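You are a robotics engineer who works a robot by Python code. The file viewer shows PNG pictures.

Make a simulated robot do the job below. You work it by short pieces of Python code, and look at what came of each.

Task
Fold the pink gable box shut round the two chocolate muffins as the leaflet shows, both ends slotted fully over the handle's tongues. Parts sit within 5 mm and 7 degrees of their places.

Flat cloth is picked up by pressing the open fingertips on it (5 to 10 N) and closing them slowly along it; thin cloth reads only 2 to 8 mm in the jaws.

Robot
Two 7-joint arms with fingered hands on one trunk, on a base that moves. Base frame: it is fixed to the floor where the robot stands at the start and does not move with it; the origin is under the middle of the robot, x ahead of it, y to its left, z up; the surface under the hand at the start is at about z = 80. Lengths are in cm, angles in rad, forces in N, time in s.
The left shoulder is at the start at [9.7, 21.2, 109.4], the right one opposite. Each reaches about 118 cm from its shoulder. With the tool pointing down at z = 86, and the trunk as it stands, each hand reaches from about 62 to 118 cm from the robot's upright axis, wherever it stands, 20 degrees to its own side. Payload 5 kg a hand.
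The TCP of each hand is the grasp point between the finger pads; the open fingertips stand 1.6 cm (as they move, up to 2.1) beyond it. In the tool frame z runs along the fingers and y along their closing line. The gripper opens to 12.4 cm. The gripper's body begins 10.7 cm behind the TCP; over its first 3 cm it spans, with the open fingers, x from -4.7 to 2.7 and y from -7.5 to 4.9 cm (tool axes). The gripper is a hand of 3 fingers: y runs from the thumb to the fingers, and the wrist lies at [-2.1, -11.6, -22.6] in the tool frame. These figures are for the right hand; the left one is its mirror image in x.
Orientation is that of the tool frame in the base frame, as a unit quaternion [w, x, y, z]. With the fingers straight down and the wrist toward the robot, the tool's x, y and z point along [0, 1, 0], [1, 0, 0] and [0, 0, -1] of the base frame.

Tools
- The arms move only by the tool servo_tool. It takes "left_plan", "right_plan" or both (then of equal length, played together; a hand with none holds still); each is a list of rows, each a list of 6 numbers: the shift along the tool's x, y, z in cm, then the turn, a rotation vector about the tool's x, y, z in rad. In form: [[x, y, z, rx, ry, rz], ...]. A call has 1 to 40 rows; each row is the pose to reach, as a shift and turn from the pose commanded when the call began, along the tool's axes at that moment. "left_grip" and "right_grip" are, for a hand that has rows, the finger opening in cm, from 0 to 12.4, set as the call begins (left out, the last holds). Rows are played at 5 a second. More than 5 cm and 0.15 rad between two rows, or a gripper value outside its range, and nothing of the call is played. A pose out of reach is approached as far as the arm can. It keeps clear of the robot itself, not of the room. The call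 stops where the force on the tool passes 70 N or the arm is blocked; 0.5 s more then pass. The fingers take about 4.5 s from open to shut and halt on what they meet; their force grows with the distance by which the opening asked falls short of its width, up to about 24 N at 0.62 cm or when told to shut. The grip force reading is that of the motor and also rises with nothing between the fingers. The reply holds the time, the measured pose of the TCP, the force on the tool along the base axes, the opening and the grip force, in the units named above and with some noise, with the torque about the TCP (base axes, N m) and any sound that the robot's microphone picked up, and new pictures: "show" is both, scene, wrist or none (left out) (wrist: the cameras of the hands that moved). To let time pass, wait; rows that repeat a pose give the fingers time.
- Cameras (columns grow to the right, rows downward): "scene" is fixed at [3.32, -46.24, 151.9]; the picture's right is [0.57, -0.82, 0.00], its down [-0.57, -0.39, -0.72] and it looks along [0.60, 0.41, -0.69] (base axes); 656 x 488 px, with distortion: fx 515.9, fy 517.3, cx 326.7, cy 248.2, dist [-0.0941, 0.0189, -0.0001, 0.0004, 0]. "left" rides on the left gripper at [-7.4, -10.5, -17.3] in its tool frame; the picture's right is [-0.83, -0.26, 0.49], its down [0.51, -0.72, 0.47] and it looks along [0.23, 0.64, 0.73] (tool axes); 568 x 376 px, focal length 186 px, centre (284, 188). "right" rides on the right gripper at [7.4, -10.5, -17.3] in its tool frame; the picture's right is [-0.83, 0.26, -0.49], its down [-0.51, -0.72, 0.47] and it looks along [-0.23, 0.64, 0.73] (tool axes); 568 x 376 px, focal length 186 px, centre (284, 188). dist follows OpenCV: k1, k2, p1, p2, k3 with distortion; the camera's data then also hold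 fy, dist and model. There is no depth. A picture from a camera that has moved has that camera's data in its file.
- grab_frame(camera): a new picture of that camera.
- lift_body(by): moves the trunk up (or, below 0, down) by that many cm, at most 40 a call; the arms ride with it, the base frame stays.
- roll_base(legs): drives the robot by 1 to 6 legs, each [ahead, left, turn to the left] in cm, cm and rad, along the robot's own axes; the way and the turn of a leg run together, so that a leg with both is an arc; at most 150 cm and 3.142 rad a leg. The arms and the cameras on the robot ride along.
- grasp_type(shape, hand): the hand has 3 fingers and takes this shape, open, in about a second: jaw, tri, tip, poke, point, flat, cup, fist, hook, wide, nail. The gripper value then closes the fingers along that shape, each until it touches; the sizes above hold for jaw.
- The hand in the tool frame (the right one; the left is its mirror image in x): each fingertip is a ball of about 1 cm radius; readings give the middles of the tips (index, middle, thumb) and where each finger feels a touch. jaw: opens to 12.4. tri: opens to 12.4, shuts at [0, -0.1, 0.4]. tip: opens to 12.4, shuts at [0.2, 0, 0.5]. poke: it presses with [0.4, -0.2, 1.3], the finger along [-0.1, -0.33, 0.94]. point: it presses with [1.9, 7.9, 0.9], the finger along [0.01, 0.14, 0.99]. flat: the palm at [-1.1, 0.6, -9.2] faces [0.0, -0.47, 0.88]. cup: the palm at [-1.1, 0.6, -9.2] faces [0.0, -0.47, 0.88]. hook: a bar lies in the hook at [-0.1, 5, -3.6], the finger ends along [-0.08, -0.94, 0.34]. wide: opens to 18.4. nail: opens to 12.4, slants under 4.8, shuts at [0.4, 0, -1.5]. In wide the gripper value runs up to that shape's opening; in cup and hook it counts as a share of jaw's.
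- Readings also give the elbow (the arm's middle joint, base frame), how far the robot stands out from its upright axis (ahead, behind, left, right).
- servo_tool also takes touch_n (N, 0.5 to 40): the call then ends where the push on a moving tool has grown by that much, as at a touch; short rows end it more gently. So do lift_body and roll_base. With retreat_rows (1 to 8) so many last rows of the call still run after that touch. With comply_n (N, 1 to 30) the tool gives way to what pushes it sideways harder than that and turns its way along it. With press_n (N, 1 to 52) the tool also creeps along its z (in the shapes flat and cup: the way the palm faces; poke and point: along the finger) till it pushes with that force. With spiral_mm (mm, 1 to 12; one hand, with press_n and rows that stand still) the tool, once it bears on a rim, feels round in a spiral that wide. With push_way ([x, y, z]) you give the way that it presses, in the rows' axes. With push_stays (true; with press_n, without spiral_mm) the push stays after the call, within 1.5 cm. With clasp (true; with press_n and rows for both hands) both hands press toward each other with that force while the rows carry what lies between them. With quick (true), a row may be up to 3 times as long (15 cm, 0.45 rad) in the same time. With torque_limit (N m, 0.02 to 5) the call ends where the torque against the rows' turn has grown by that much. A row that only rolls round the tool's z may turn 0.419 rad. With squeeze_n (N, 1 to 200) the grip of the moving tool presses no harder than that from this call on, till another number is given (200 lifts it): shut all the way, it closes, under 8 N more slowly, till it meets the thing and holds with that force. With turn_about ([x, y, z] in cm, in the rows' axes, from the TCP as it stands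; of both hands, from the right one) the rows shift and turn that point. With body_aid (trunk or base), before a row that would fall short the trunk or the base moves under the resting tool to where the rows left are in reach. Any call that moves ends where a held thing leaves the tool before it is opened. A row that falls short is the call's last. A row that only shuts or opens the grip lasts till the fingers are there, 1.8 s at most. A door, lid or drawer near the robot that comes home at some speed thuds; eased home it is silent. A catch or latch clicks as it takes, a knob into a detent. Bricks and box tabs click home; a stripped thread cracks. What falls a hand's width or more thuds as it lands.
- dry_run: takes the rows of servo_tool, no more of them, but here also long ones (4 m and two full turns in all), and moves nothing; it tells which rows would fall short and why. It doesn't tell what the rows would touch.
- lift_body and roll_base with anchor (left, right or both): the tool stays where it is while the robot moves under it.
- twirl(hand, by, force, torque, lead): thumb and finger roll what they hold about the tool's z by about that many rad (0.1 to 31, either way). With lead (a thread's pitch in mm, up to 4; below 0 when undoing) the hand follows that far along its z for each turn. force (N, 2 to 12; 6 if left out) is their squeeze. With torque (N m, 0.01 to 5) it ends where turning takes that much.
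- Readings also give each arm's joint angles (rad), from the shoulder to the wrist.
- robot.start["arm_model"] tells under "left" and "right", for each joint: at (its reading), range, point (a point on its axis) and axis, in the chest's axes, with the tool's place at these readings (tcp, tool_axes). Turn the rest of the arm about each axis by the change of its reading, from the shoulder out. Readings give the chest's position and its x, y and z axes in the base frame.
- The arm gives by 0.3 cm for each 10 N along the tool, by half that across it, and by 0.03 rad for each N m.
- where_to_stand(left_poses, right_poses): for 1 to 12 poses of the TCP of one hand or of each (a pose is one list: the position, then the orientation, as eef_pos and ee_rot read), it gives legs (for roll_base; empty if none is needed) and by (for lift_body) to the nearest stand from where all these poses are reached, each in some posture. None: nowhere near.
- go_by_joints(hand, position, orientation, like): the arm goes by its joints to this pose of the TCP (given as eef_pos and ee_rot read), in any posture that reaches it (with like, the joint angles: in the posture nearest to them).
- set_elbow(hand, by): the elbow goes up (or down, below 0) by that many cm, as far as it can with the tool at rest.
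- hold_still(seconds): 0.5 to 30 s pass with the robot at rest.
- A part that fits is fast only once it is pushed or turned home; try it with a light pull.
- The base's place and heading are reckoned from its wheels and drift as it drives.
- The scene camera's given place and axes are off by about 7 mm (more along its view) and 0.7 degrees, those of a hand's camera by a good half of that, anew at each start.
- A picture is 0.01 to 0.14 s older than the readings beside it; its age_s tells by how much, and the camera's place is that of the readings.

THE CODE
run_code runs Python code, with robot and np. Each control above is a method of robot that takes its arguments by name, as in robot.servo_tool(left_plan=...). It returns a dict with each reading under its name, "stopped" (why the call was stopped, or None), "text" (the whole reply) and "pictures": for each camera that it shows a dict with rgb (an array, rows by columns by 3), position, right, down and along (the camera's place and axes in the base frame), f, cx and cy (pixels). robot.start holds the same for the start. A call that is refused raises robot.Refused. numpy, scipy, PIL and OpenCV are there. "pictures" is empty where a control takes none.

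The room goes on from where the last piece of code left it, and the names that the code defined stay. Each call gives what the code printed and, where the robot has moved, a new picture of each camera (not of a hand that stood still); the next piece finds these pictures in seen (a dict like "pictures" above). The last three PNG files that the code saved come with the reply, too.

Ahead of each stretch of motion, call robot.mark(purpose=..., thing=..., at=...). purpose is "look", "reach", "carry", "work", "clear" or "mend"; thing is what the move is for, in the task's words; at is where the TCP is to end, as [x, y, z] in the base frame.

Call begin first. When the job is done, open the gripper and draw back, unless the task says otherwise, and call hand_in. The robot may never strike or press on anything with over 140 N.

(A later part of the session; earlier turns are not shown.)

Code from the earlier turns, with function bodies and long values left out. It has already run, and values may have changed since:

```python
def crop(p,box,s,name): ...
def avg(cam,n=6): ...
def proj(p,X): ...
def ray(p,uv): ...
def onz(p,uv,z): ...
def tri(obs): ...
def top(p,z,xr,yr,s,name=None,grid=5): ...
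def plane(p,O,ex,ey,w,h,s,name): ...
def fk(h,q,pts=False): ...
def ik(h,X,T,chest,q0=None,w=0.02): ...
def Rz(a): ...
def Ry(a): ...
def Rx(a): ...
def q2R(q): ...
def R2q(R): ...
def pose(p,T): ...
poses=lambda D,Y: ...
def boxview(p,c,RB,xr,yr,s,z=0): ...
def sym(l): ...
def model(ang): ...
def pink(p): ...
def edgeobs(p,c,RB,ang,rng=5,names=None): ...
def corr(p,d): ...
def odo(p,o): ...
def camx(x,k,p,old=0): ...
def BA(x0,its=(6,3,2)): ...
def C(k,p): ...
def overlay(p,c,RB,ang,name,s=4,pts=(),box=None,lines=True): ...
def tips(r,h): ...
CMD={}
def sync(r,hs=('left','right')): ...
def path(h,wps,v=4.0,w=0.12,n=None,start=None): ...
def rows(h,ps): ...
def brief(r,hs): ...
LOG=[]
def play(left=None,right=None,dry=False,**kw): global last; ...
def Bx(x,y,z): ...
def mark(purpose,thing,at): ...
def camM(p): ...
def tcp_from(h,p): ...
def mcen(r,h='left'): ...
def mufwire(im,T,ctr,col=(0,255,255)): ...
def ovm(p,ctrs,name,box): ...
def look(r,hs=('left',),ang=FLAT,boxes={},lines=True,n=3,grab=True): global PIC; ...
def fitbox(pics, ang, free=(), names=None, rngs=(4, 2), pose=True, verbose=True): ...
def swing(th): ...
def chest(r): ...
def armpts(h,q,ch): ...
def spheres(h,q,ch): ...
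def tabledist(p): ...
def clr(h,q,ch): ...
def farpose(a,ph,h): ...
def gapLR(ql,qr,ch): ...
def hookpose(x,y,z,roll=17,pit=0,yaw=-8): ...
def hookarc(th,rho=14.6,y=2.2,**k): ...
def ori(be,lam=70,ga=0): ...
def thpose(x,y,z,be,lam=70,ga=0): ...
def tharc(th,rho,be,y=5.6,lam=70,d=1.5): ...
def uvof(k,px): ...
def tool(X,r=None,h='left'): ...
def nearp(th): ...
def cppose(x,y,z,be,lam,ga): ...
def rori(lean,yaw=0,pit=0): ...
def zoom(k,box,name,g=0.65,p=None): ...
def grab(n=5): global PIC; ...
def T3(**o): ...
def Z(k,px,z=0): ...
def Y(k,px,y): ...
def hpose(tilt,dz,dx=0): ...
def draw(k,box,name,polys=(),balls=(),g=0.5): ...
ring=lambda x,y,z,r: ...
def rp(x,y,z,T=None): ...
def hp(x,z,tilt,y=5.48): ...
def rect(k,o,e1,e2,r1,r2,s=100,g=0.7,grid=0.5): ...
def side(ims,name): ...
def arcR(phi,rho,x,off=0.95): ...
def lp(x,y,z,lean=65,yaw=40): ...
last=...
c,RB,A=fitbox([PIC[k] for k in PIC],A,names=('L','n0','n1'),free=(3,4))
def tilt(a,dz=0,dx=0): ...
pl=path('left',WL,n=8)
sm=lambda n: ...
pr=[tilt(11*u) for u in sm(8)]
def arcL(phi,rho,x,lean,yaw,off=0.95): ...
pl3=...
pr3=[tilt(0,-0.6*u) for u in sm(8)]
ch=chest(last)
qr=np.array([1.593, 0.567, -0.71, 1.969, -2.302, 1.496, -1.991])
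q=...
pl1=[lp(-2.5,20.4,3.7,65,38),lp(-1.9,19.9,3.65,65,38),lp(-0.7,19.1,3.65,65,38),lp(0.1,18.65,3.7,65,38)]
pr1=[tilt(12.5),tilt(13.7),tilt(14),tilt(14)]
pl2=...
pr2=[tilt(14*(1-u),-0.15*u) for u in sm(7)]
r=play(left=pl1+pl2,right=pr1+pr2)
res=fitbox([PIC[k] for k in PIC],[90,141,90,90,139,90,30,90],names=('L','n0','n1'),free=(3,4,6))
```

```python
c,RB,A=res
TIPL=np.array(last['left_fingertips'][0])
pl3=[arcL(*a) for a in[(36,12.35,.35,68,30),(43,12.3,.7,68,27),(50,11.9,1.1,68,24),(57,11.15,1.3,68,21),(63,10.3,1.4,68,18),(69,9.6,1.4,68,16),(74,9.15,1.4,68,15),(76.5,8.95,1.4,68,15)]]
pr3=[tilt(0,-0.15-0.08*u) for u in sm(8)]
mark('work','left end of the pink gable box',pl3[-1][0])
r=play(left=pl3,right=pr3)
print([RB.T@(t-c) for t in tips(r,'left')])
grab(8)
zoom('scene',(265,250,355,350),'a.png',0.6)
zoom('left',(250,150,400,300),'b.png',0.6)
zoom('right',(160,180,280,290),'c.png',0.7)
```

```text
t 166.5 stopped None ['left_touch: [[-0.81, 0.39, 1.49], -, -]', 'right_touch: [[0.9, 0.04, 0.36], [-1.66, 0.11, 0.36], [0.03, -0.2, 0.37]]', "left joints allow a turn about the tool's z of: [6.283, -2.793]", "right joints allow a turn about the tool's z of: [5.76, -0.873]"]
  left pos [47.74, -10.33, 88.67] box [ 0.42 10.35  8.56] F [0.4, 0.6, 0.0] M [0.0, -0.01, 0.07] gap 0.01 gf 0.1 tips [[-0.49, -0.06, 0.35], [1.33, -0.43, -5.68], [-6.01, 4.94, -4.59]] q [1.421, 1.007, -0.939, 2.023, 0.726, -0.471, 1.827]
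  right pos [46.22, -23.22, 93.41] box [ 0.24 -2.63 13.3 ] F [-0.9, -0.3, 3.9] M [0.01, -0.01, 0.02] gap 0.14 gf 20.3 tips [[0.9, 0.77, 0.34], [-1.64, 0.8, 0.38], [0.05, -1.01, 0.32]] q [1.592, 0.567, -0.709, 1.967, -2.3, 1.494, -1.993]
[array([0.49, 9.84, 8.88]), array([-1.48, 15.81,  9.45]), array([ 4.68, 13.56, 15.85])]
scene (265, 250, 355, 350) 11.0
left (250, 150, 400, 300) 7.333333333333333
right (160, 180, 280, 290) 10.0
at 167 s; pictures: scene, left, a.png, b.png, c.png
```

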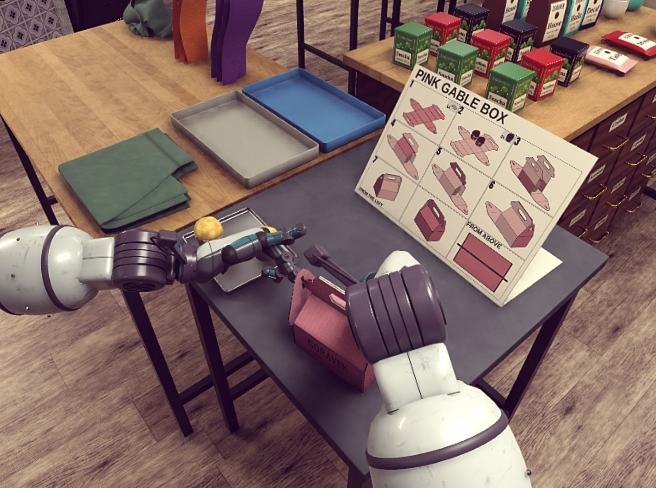

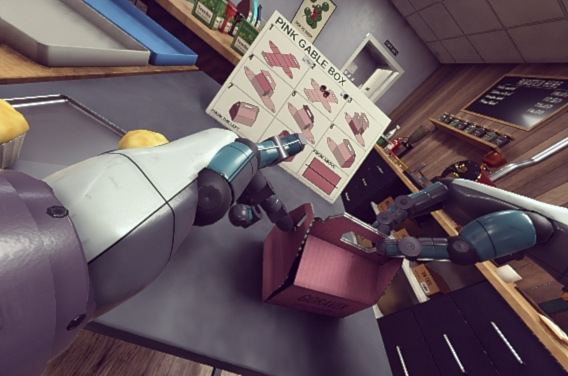

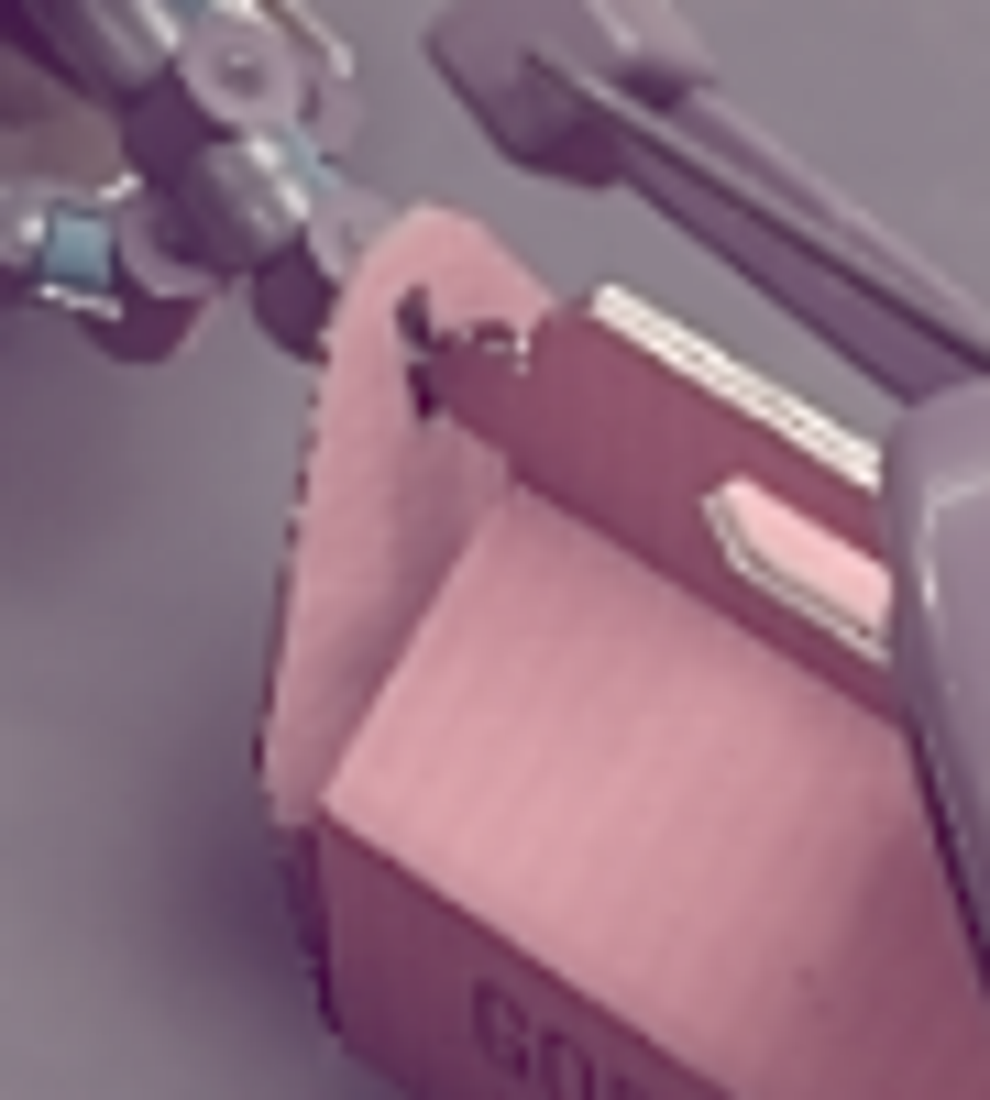

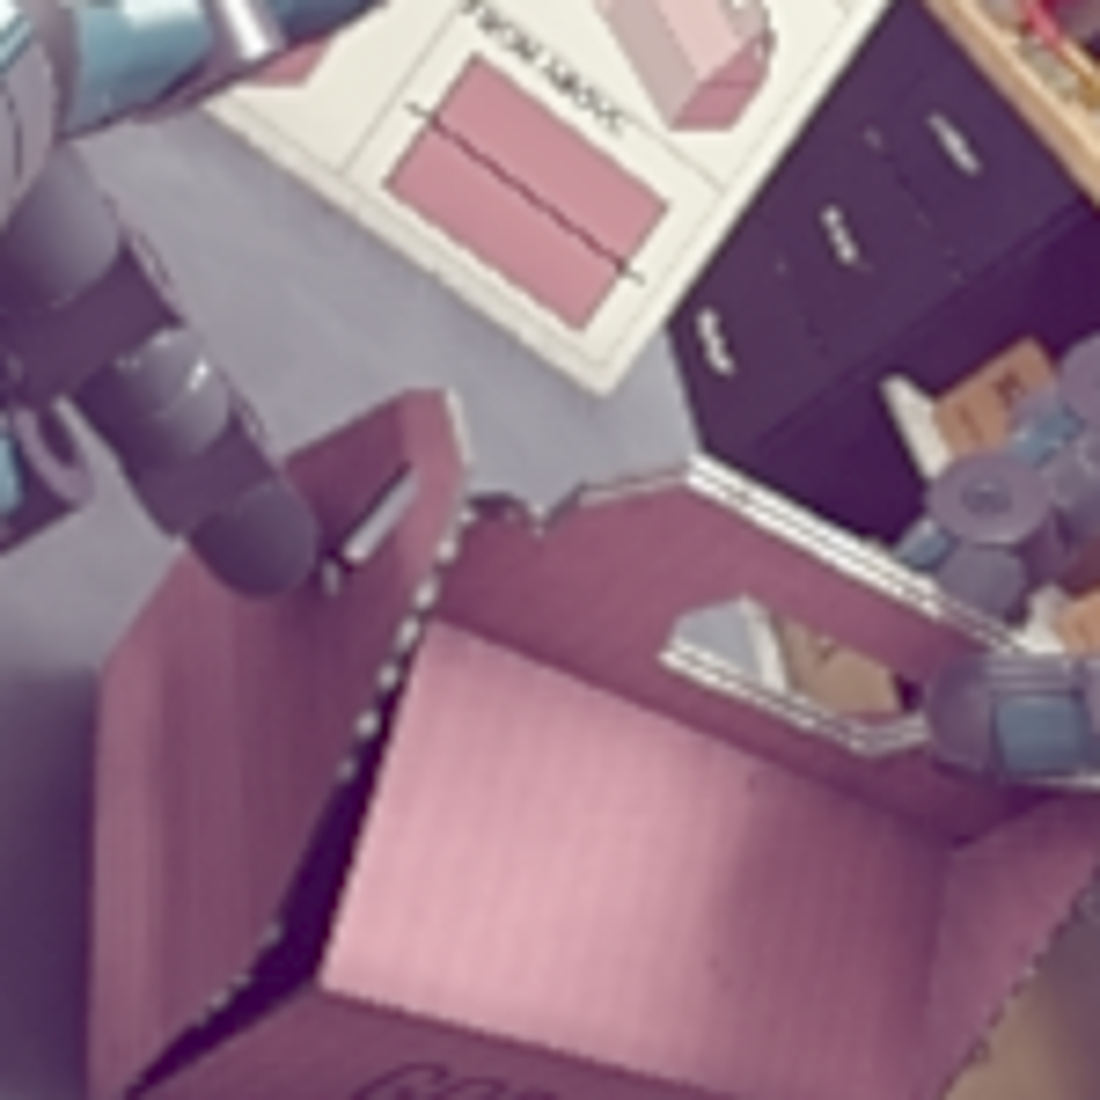

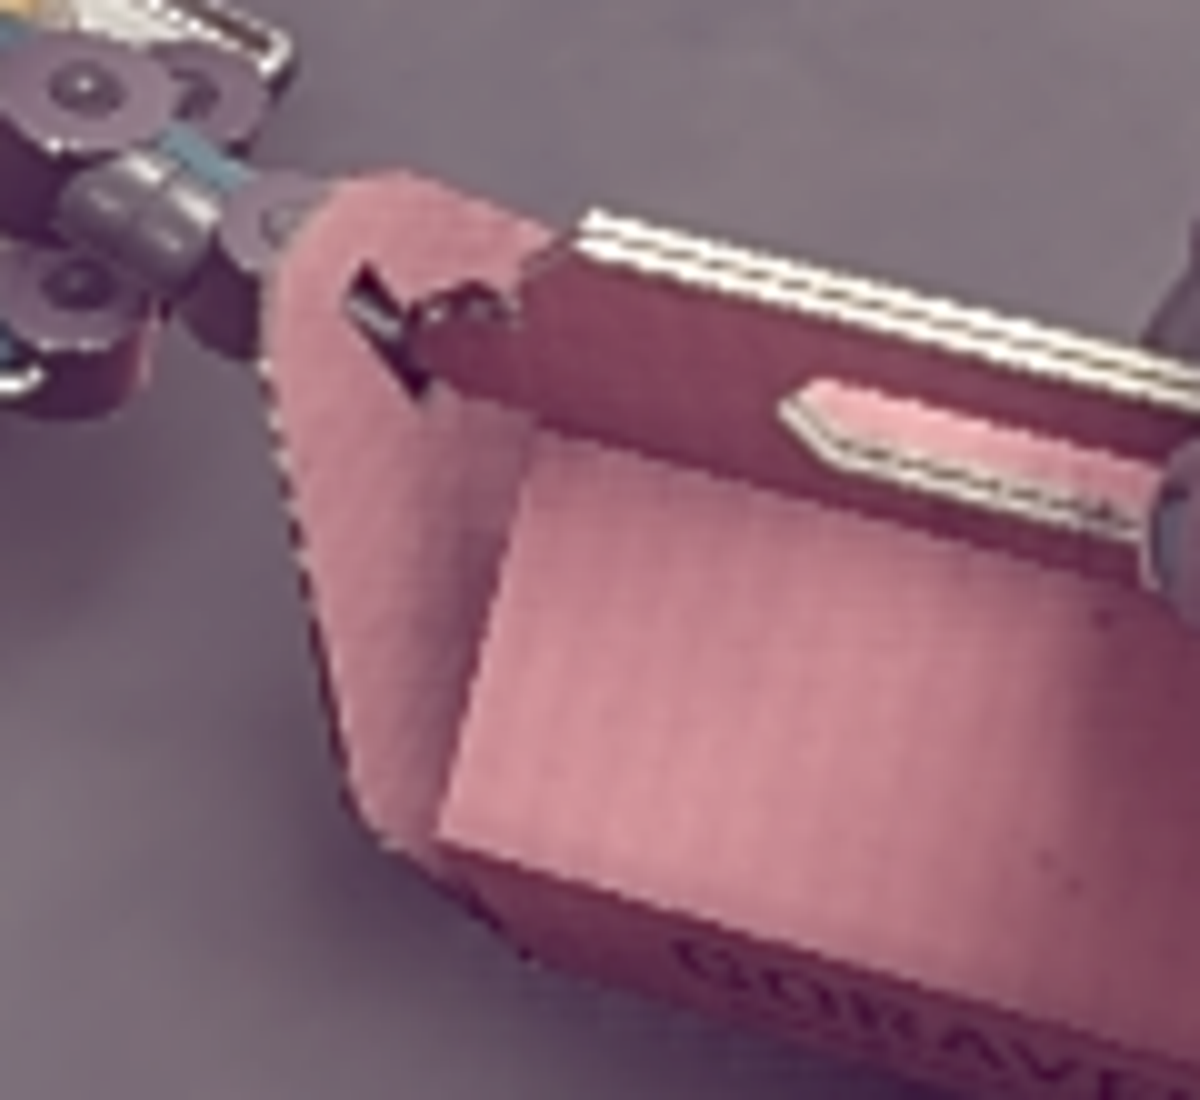

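```python
TIPL=np.array(last['left_fingertips'][0])
print(RB.T@(CMD['left'][0]+CMD['left'][1]@TIPL-c))
pl=[lp(x,y,z,68,15) for x,y,z in [(1.0,9.9,8.55),(1.45,9.7,8.5),(1.5,9.35,8.55),(1.5,9.0,8.6),(1.5,8.7,8.63),(1.5,8.45,8.65),(1.5,8.25,8.65),(1.5,8.08,8.65),(1.5,7.95,8.65)]]
mark('work','left end of the pink gable box',pl[-1][0])
r=play(left=pl,touch_n=8)
if not r['stopped']: CMD['left']=pl[-1]
brief(r,['right'])
print([RB.T@(t-c) for t in tips(r,'left')])
grab(8)
zoom('scene',(265,250,385,400),'a.png',0.6)
zoom('left',(250,170,420,330),'b.png',0.6)
zoom('right',(170,180,330,310),'c.png',0.7)
```

```text
[ 0.48 10.01  8.81]
  resync left [ 0.18  0.68 -0.11]
t 168.8 stopped stopped in row 8 (left hand): the force on the tool changed by as much as was asked; the commanded pose now lies on the row's line, as far along as the tool got ['right_touch: [[0.9, 0.15, 0.44], [-1.51, 0.19, 0.4], [-0.04, -0.28, 0.42]]', "left joints allow a turn about the tool's z of: [6.283, -2.793]", "stopped in row 8 (left hand): the force on the tool changed by as much as was asked; the commanded pose now lies on the row's line, as far along as the tool got"]
  left pos [48.73, -11.64, 88.33] box [1.54 9.15 8.22] F [-0.3, -0.2, -0.1] M [-0.01, 0.03, -0.04] gap 0.01 gf 0.0 tips [[-0.43, 0.2, 0.48], [1.33, -0.43, -5.68], [-6.01, 4.94, -4.59]] q [1.426, 0.963, -0.937, 1.998, 0.716, -0.49, 1.819]
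t 168.8 stopped stopped in row 8 (left hand): the force on the tool changed by as much as was asked; the commanded pose now lies on the row's line, as far along as the tool got ['right_touch: [[0.9, 0.15, 0.44], [-1.51, 0.19, 0.4], [-0.04, -0.28, 0.42]]', "left joints allow a turn about the tool's z of: [6.283, -2.793]", "stopped in row 8 (left hand): the force on the tool changed by as much as was asked; the commanded pose now lies on the row's line, as far along as the tool got"]
  right pos [46.24, -23.4, 93.47] box [ 0.28 -2.8  13.36] F [0.1, -0.7, 0.6] M [0.01, -0.01, -0.01] gap 0.07 gf 19.9 tips [[0.81, 0.8, 0.31], [-1.54, 0.77, 0.46], [-0.01, -1.13, 0.22]] q [1.592, 0.571, -0.707, 1.967, -2.297, 1.494, -1.995]
[array([1.88, 8.62, 8.44]), array([-0.36, 14.61,  9.1 ]), array([ 5.81, 12.37, 15.49])]
scene (265, 250, 385, 400) 7.333333333333333
left (250, 170, 420, 330) 6.875
right (170, 180, 330, 310) 7.5
at 169 s; pictures: scene, left, a.png, b.png, c.png
```

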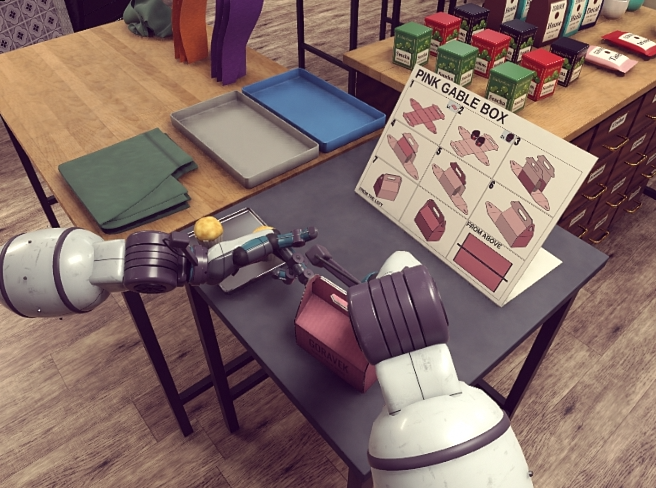

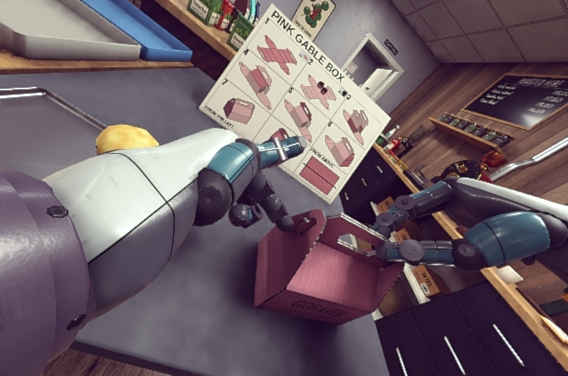

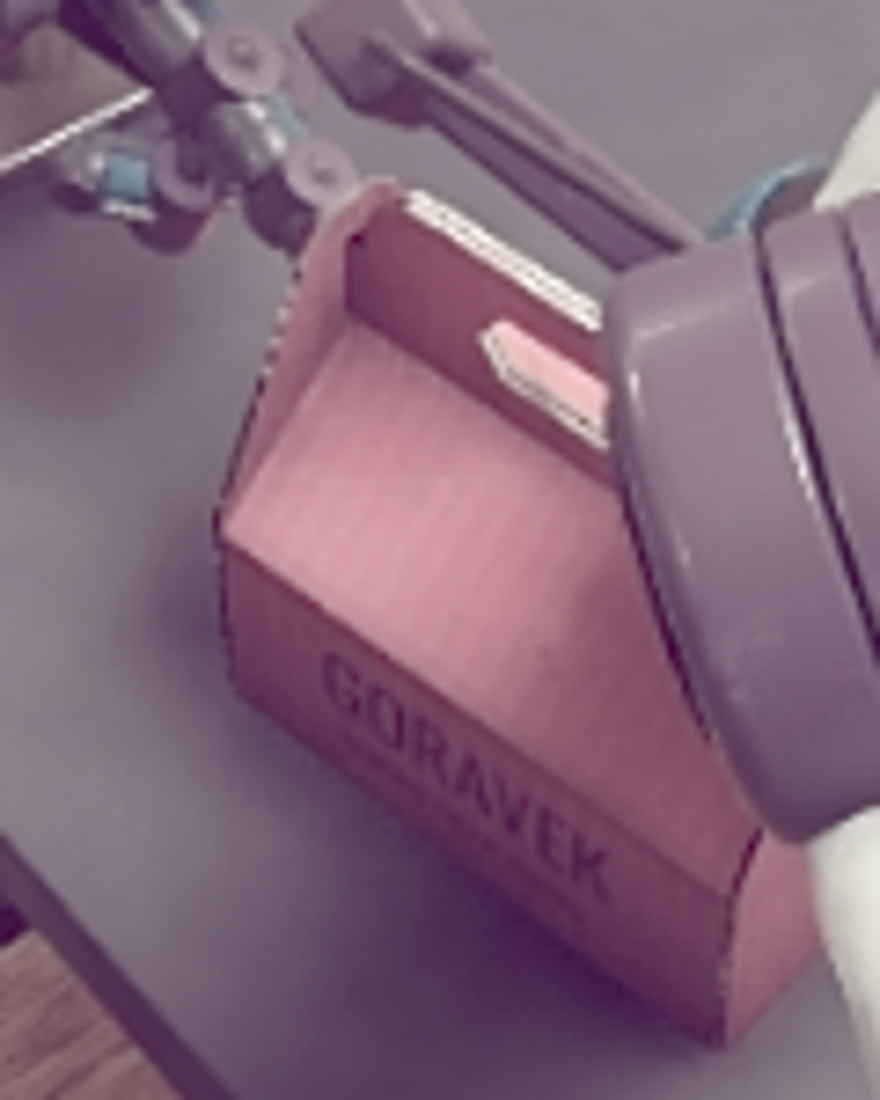

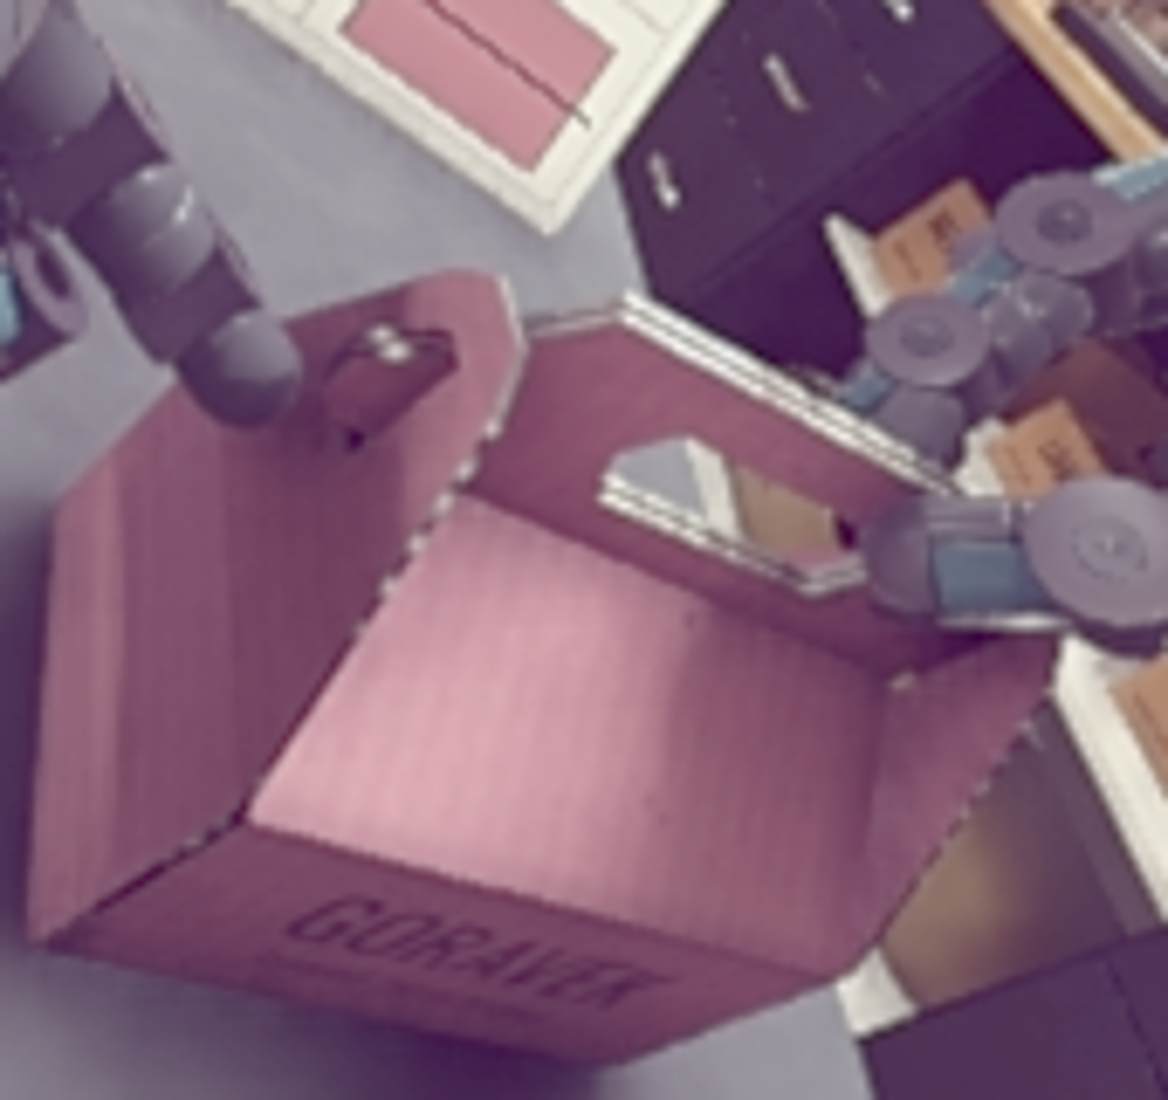

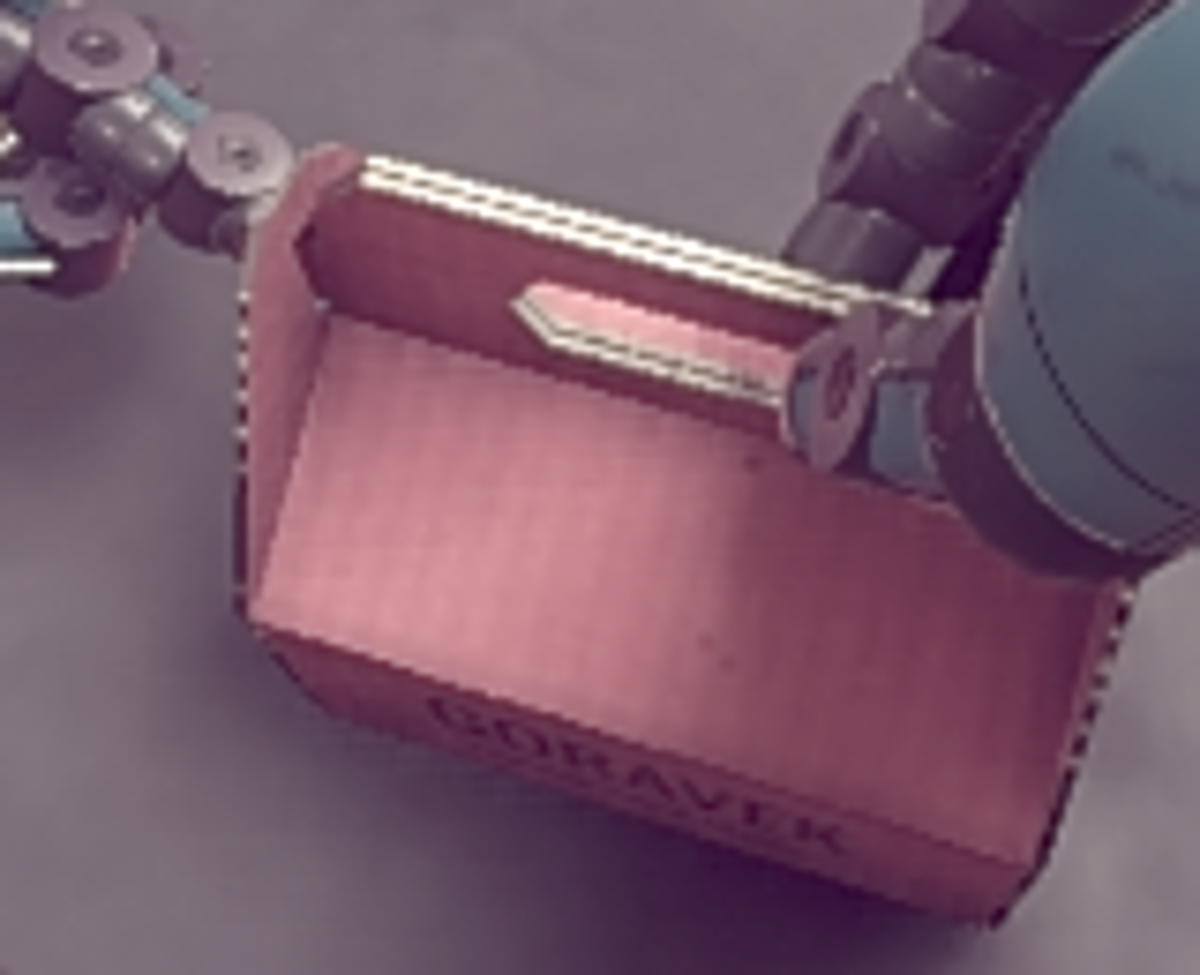

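```python
print([l for l in last['text'].split('\n') if not l.startswith(('left_','right_'))])
grab(12)
A=[90,141,90,90,140,90,90,90]
c,RB,A=fitbox([PIC[k] for k in PIC],A,names=('L','R','n0','n1'),free=(3,4,6,7),rngs=(3,2))
zoom('scene',(265,250,385,400),'a.png',0.6);zoom('left',(250,170,420,330),'b.png',0.6);zoom('right',(170,180,330,310),'c.png',0.7)
print('handle top L',T3(scene=(407,203),left=(623,305),right=(365,172)))
print('end tip near corner',T3(left=(503,282),right=(312,158)))
print('ridge L',T3(scene=(347,320),right=(328,312)))
print('crease L',T3(scene=(223,535),left=(247,822),right=(250,618)))
look(last,('left','right'),A,{'scene':(265,250,385,400),'left':(250,170,420,330),'right':(170,180,330,310)},grab=False)
zoom('left',(280,195,345,260),'a.png',0.6)
```

```text
['time: 168.8', "left joints allow a turn about the tool's z of: [6.283, -2.793]", 'trunk travel left (down, up): [-28.3, 28.0]', 'robot x, y, heading: [-31.91, -13.86, -0.083]', 'stands out: [85.8, 29.6, 68.2, 54.3]', 'chest position: [-23.39, -14.63, 110.68]', 'chest axes: [[0.8085, -0.0679, -0.5846], [0.0838, 0.9965, 0.0001], [0.5825, -0.0491, 0.8113]]', "stopped in row 8 (left hand): the force on the tool changed by as much as was asked; the commanded pose now lies on the row's line, as far along as the tool got"]
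fit [ 46.4  -20.77  80.11] -7.8 [ 90.   141.    90.    82.35 141.44  90.    90.46  90.  ] n [7, 7, 12] inl 27
scene (265, 250, 385, 400) 7.333333333333333
left (250, 170, 420, 330) 6.875
right (170, 180, 330, 310) 7.5
handle top L (array([-0.02,  5.65, 13.85]), [array([-0.3, -0.7]), array([-0.1,  0.7]), array([0.7, 0.2])])
end tip near corner (array([ 0.44,  7.11, 12.99]), [array([ 0. , -0.1]), array([0. , 0.1])])
ridge L (array([0.29, 7.85, 8.06]), [array([-0.5, -0.1]), array([ 0.6, -0.1])])
crease L (array([-4.66,  6.92,  6.04]), [array([-0.6, -0.8]), array([-0.2,  0.2]), array([1.1, 0.5])])
scene ((265, 250, 385, 400), 7.333333333333333)
left ((250, 170, 420, 330), 6.875)
right ((170, 180, 330, 310), 7.5)
left (280, 195, 345, 260) 16.923076923076923
at 169 s; pictures: b.png, c.png, a.png
```

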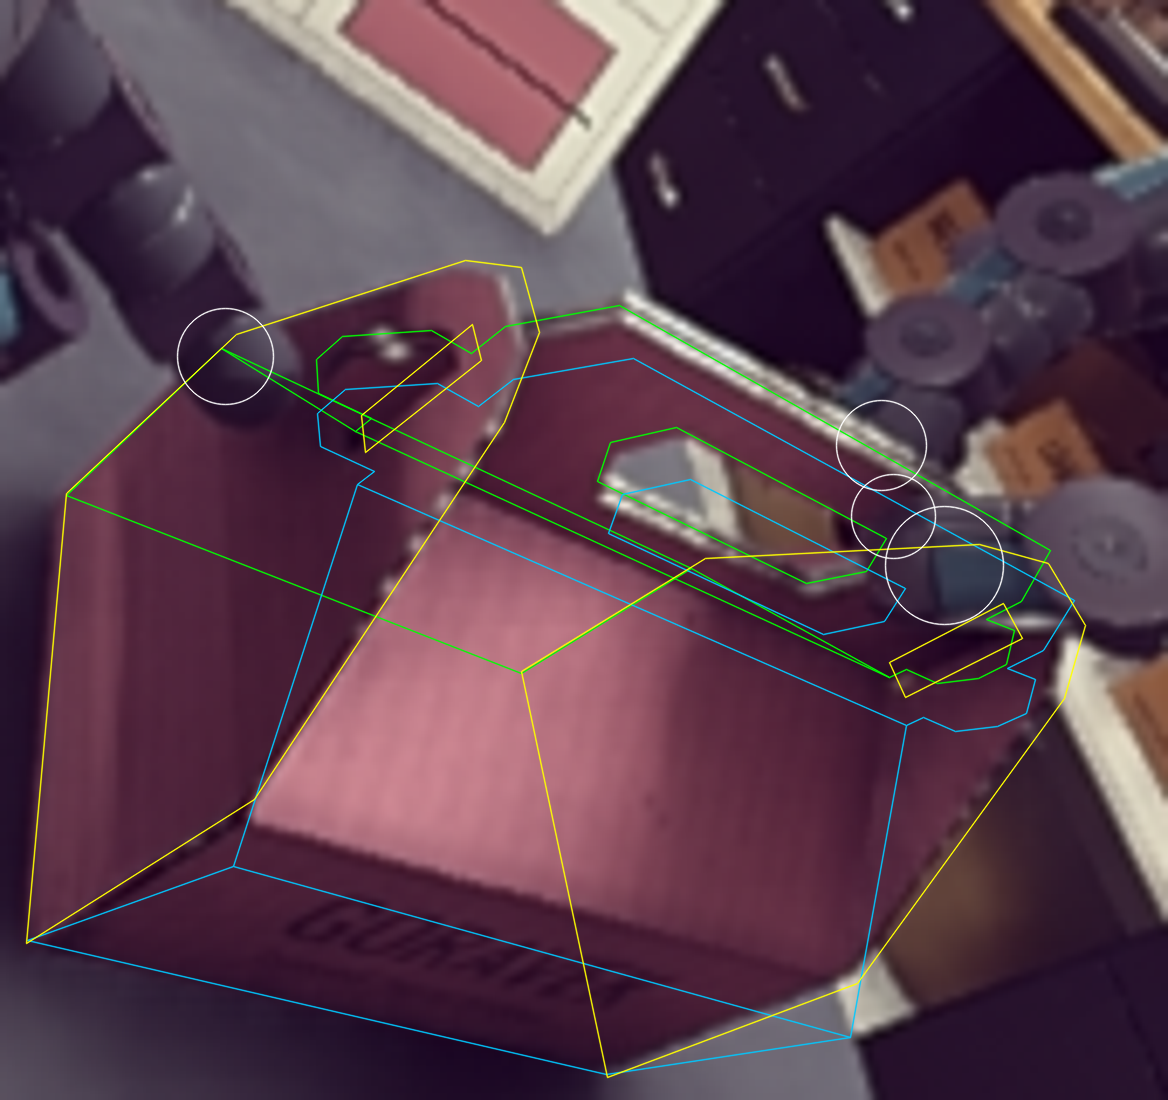

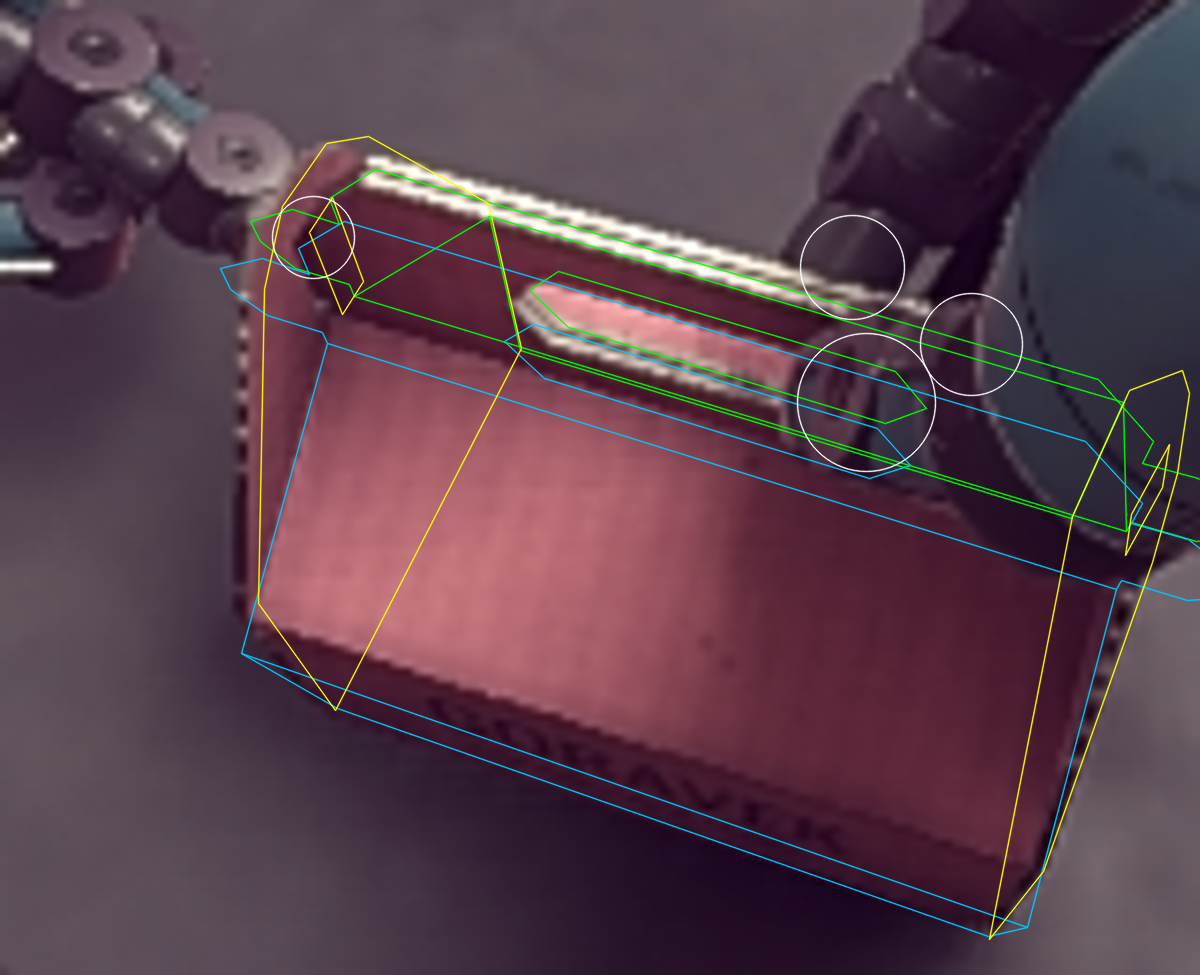

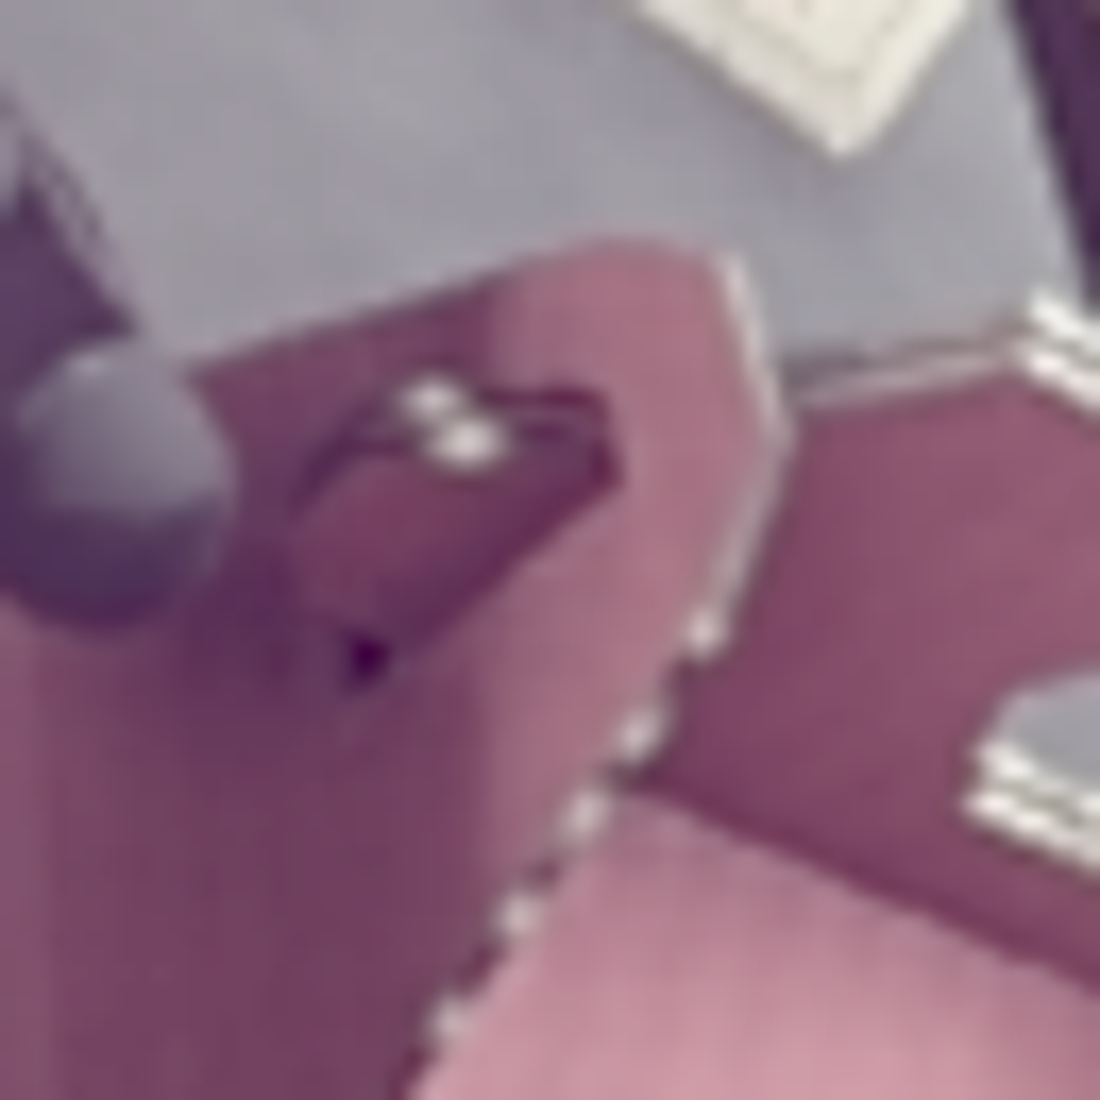

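```python
print({l for x in LOG for l in x['text'].split('\n') if any(w in l for w in('sound','click','thud','heard'))})
pl=path('left',[lp(1.3,11.5,9.8,68,15),lp(-3.5,20,17,62,20)],n=7)
pr=[tilt(0,-0.23)]+[tilt(0,-0.23+0.75*u) for u in sm(5)]+[tilt(0,0.52)]
t=play(left=pl,right=pr,dry=True)
if 'every row' in t:
    mark('work','handle of the pink gable box',pr[-1][0])
    r=play(left=pl,right=pr)
    grab(8)
    zoom('scene',(265,250,385,400),'a.png',0.6)
    zoom('left',(270,190,420,340),'b.png',0.6)
    zoom('right',(170,180,330,310),'c.png',0.7)
```

```text
set()
dry 7 every row is in reach
left fingertips at the last pose, as now bent (base frame): [[45.8, -0.5, 97.2], [43.9, 5.4, 98.5], [50.0, 2.2, 104.5]]
right fingertips at the last pose, as now bent (base frame): [[47.1, -22.6, 94.3], [46.9, -24.6, 93.2], [45.2, -23.1, 94.0]]
t 170.7 stopped None ['right_touch: [[0.78, 0.17, 0.41], [-1.48, 0.14, 0.36], [0.06, -0.26, 0.37]]', "left joints allow a turn about the tool's z of: [0.349, -2.094]", "right joints allow a turn about the tool's z of: [5.76, -0.873]"]
  left pos [45.43, -0.01, 96.96] box [-3.78 20.44 16.85] F [0.1, 0.4, 0.7] M [0.02, -0.01, -0.02] gap 0.01 gf 0.0 tips [[-0.21, 1.44, 0.75], [1.33, -0.43, -5.68], [-6.01, 4.94, -4.59]] q [1.593, 1.264, -0.963, 2.124, 1.016, -0.55, 1.717]
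  right pos [46.29, -23.37, 94.05] box [ 0.24 -2.59 13.94] F [0.2, -1.0, -2.6] M [-0.05, 0.03, -0.02] gap 0.05 gf 20.0 tips [[0.81, 0.8, 0.31], [-1.57, 0.84, 0.37], [-0.01, -1.13, 0.22]] q [1.602, 0.567, -0.705, 1.965, -2.29, 1.503, -1.995]
scene (265, 250, 385, 400) 7.333333333333333
left (270, 190, 420, 340) 7.333333333333333
right (170, 180, 330, 310) 7.5
at 171 s; pictures: scene, right, left, a.png, b.png, c.png
```

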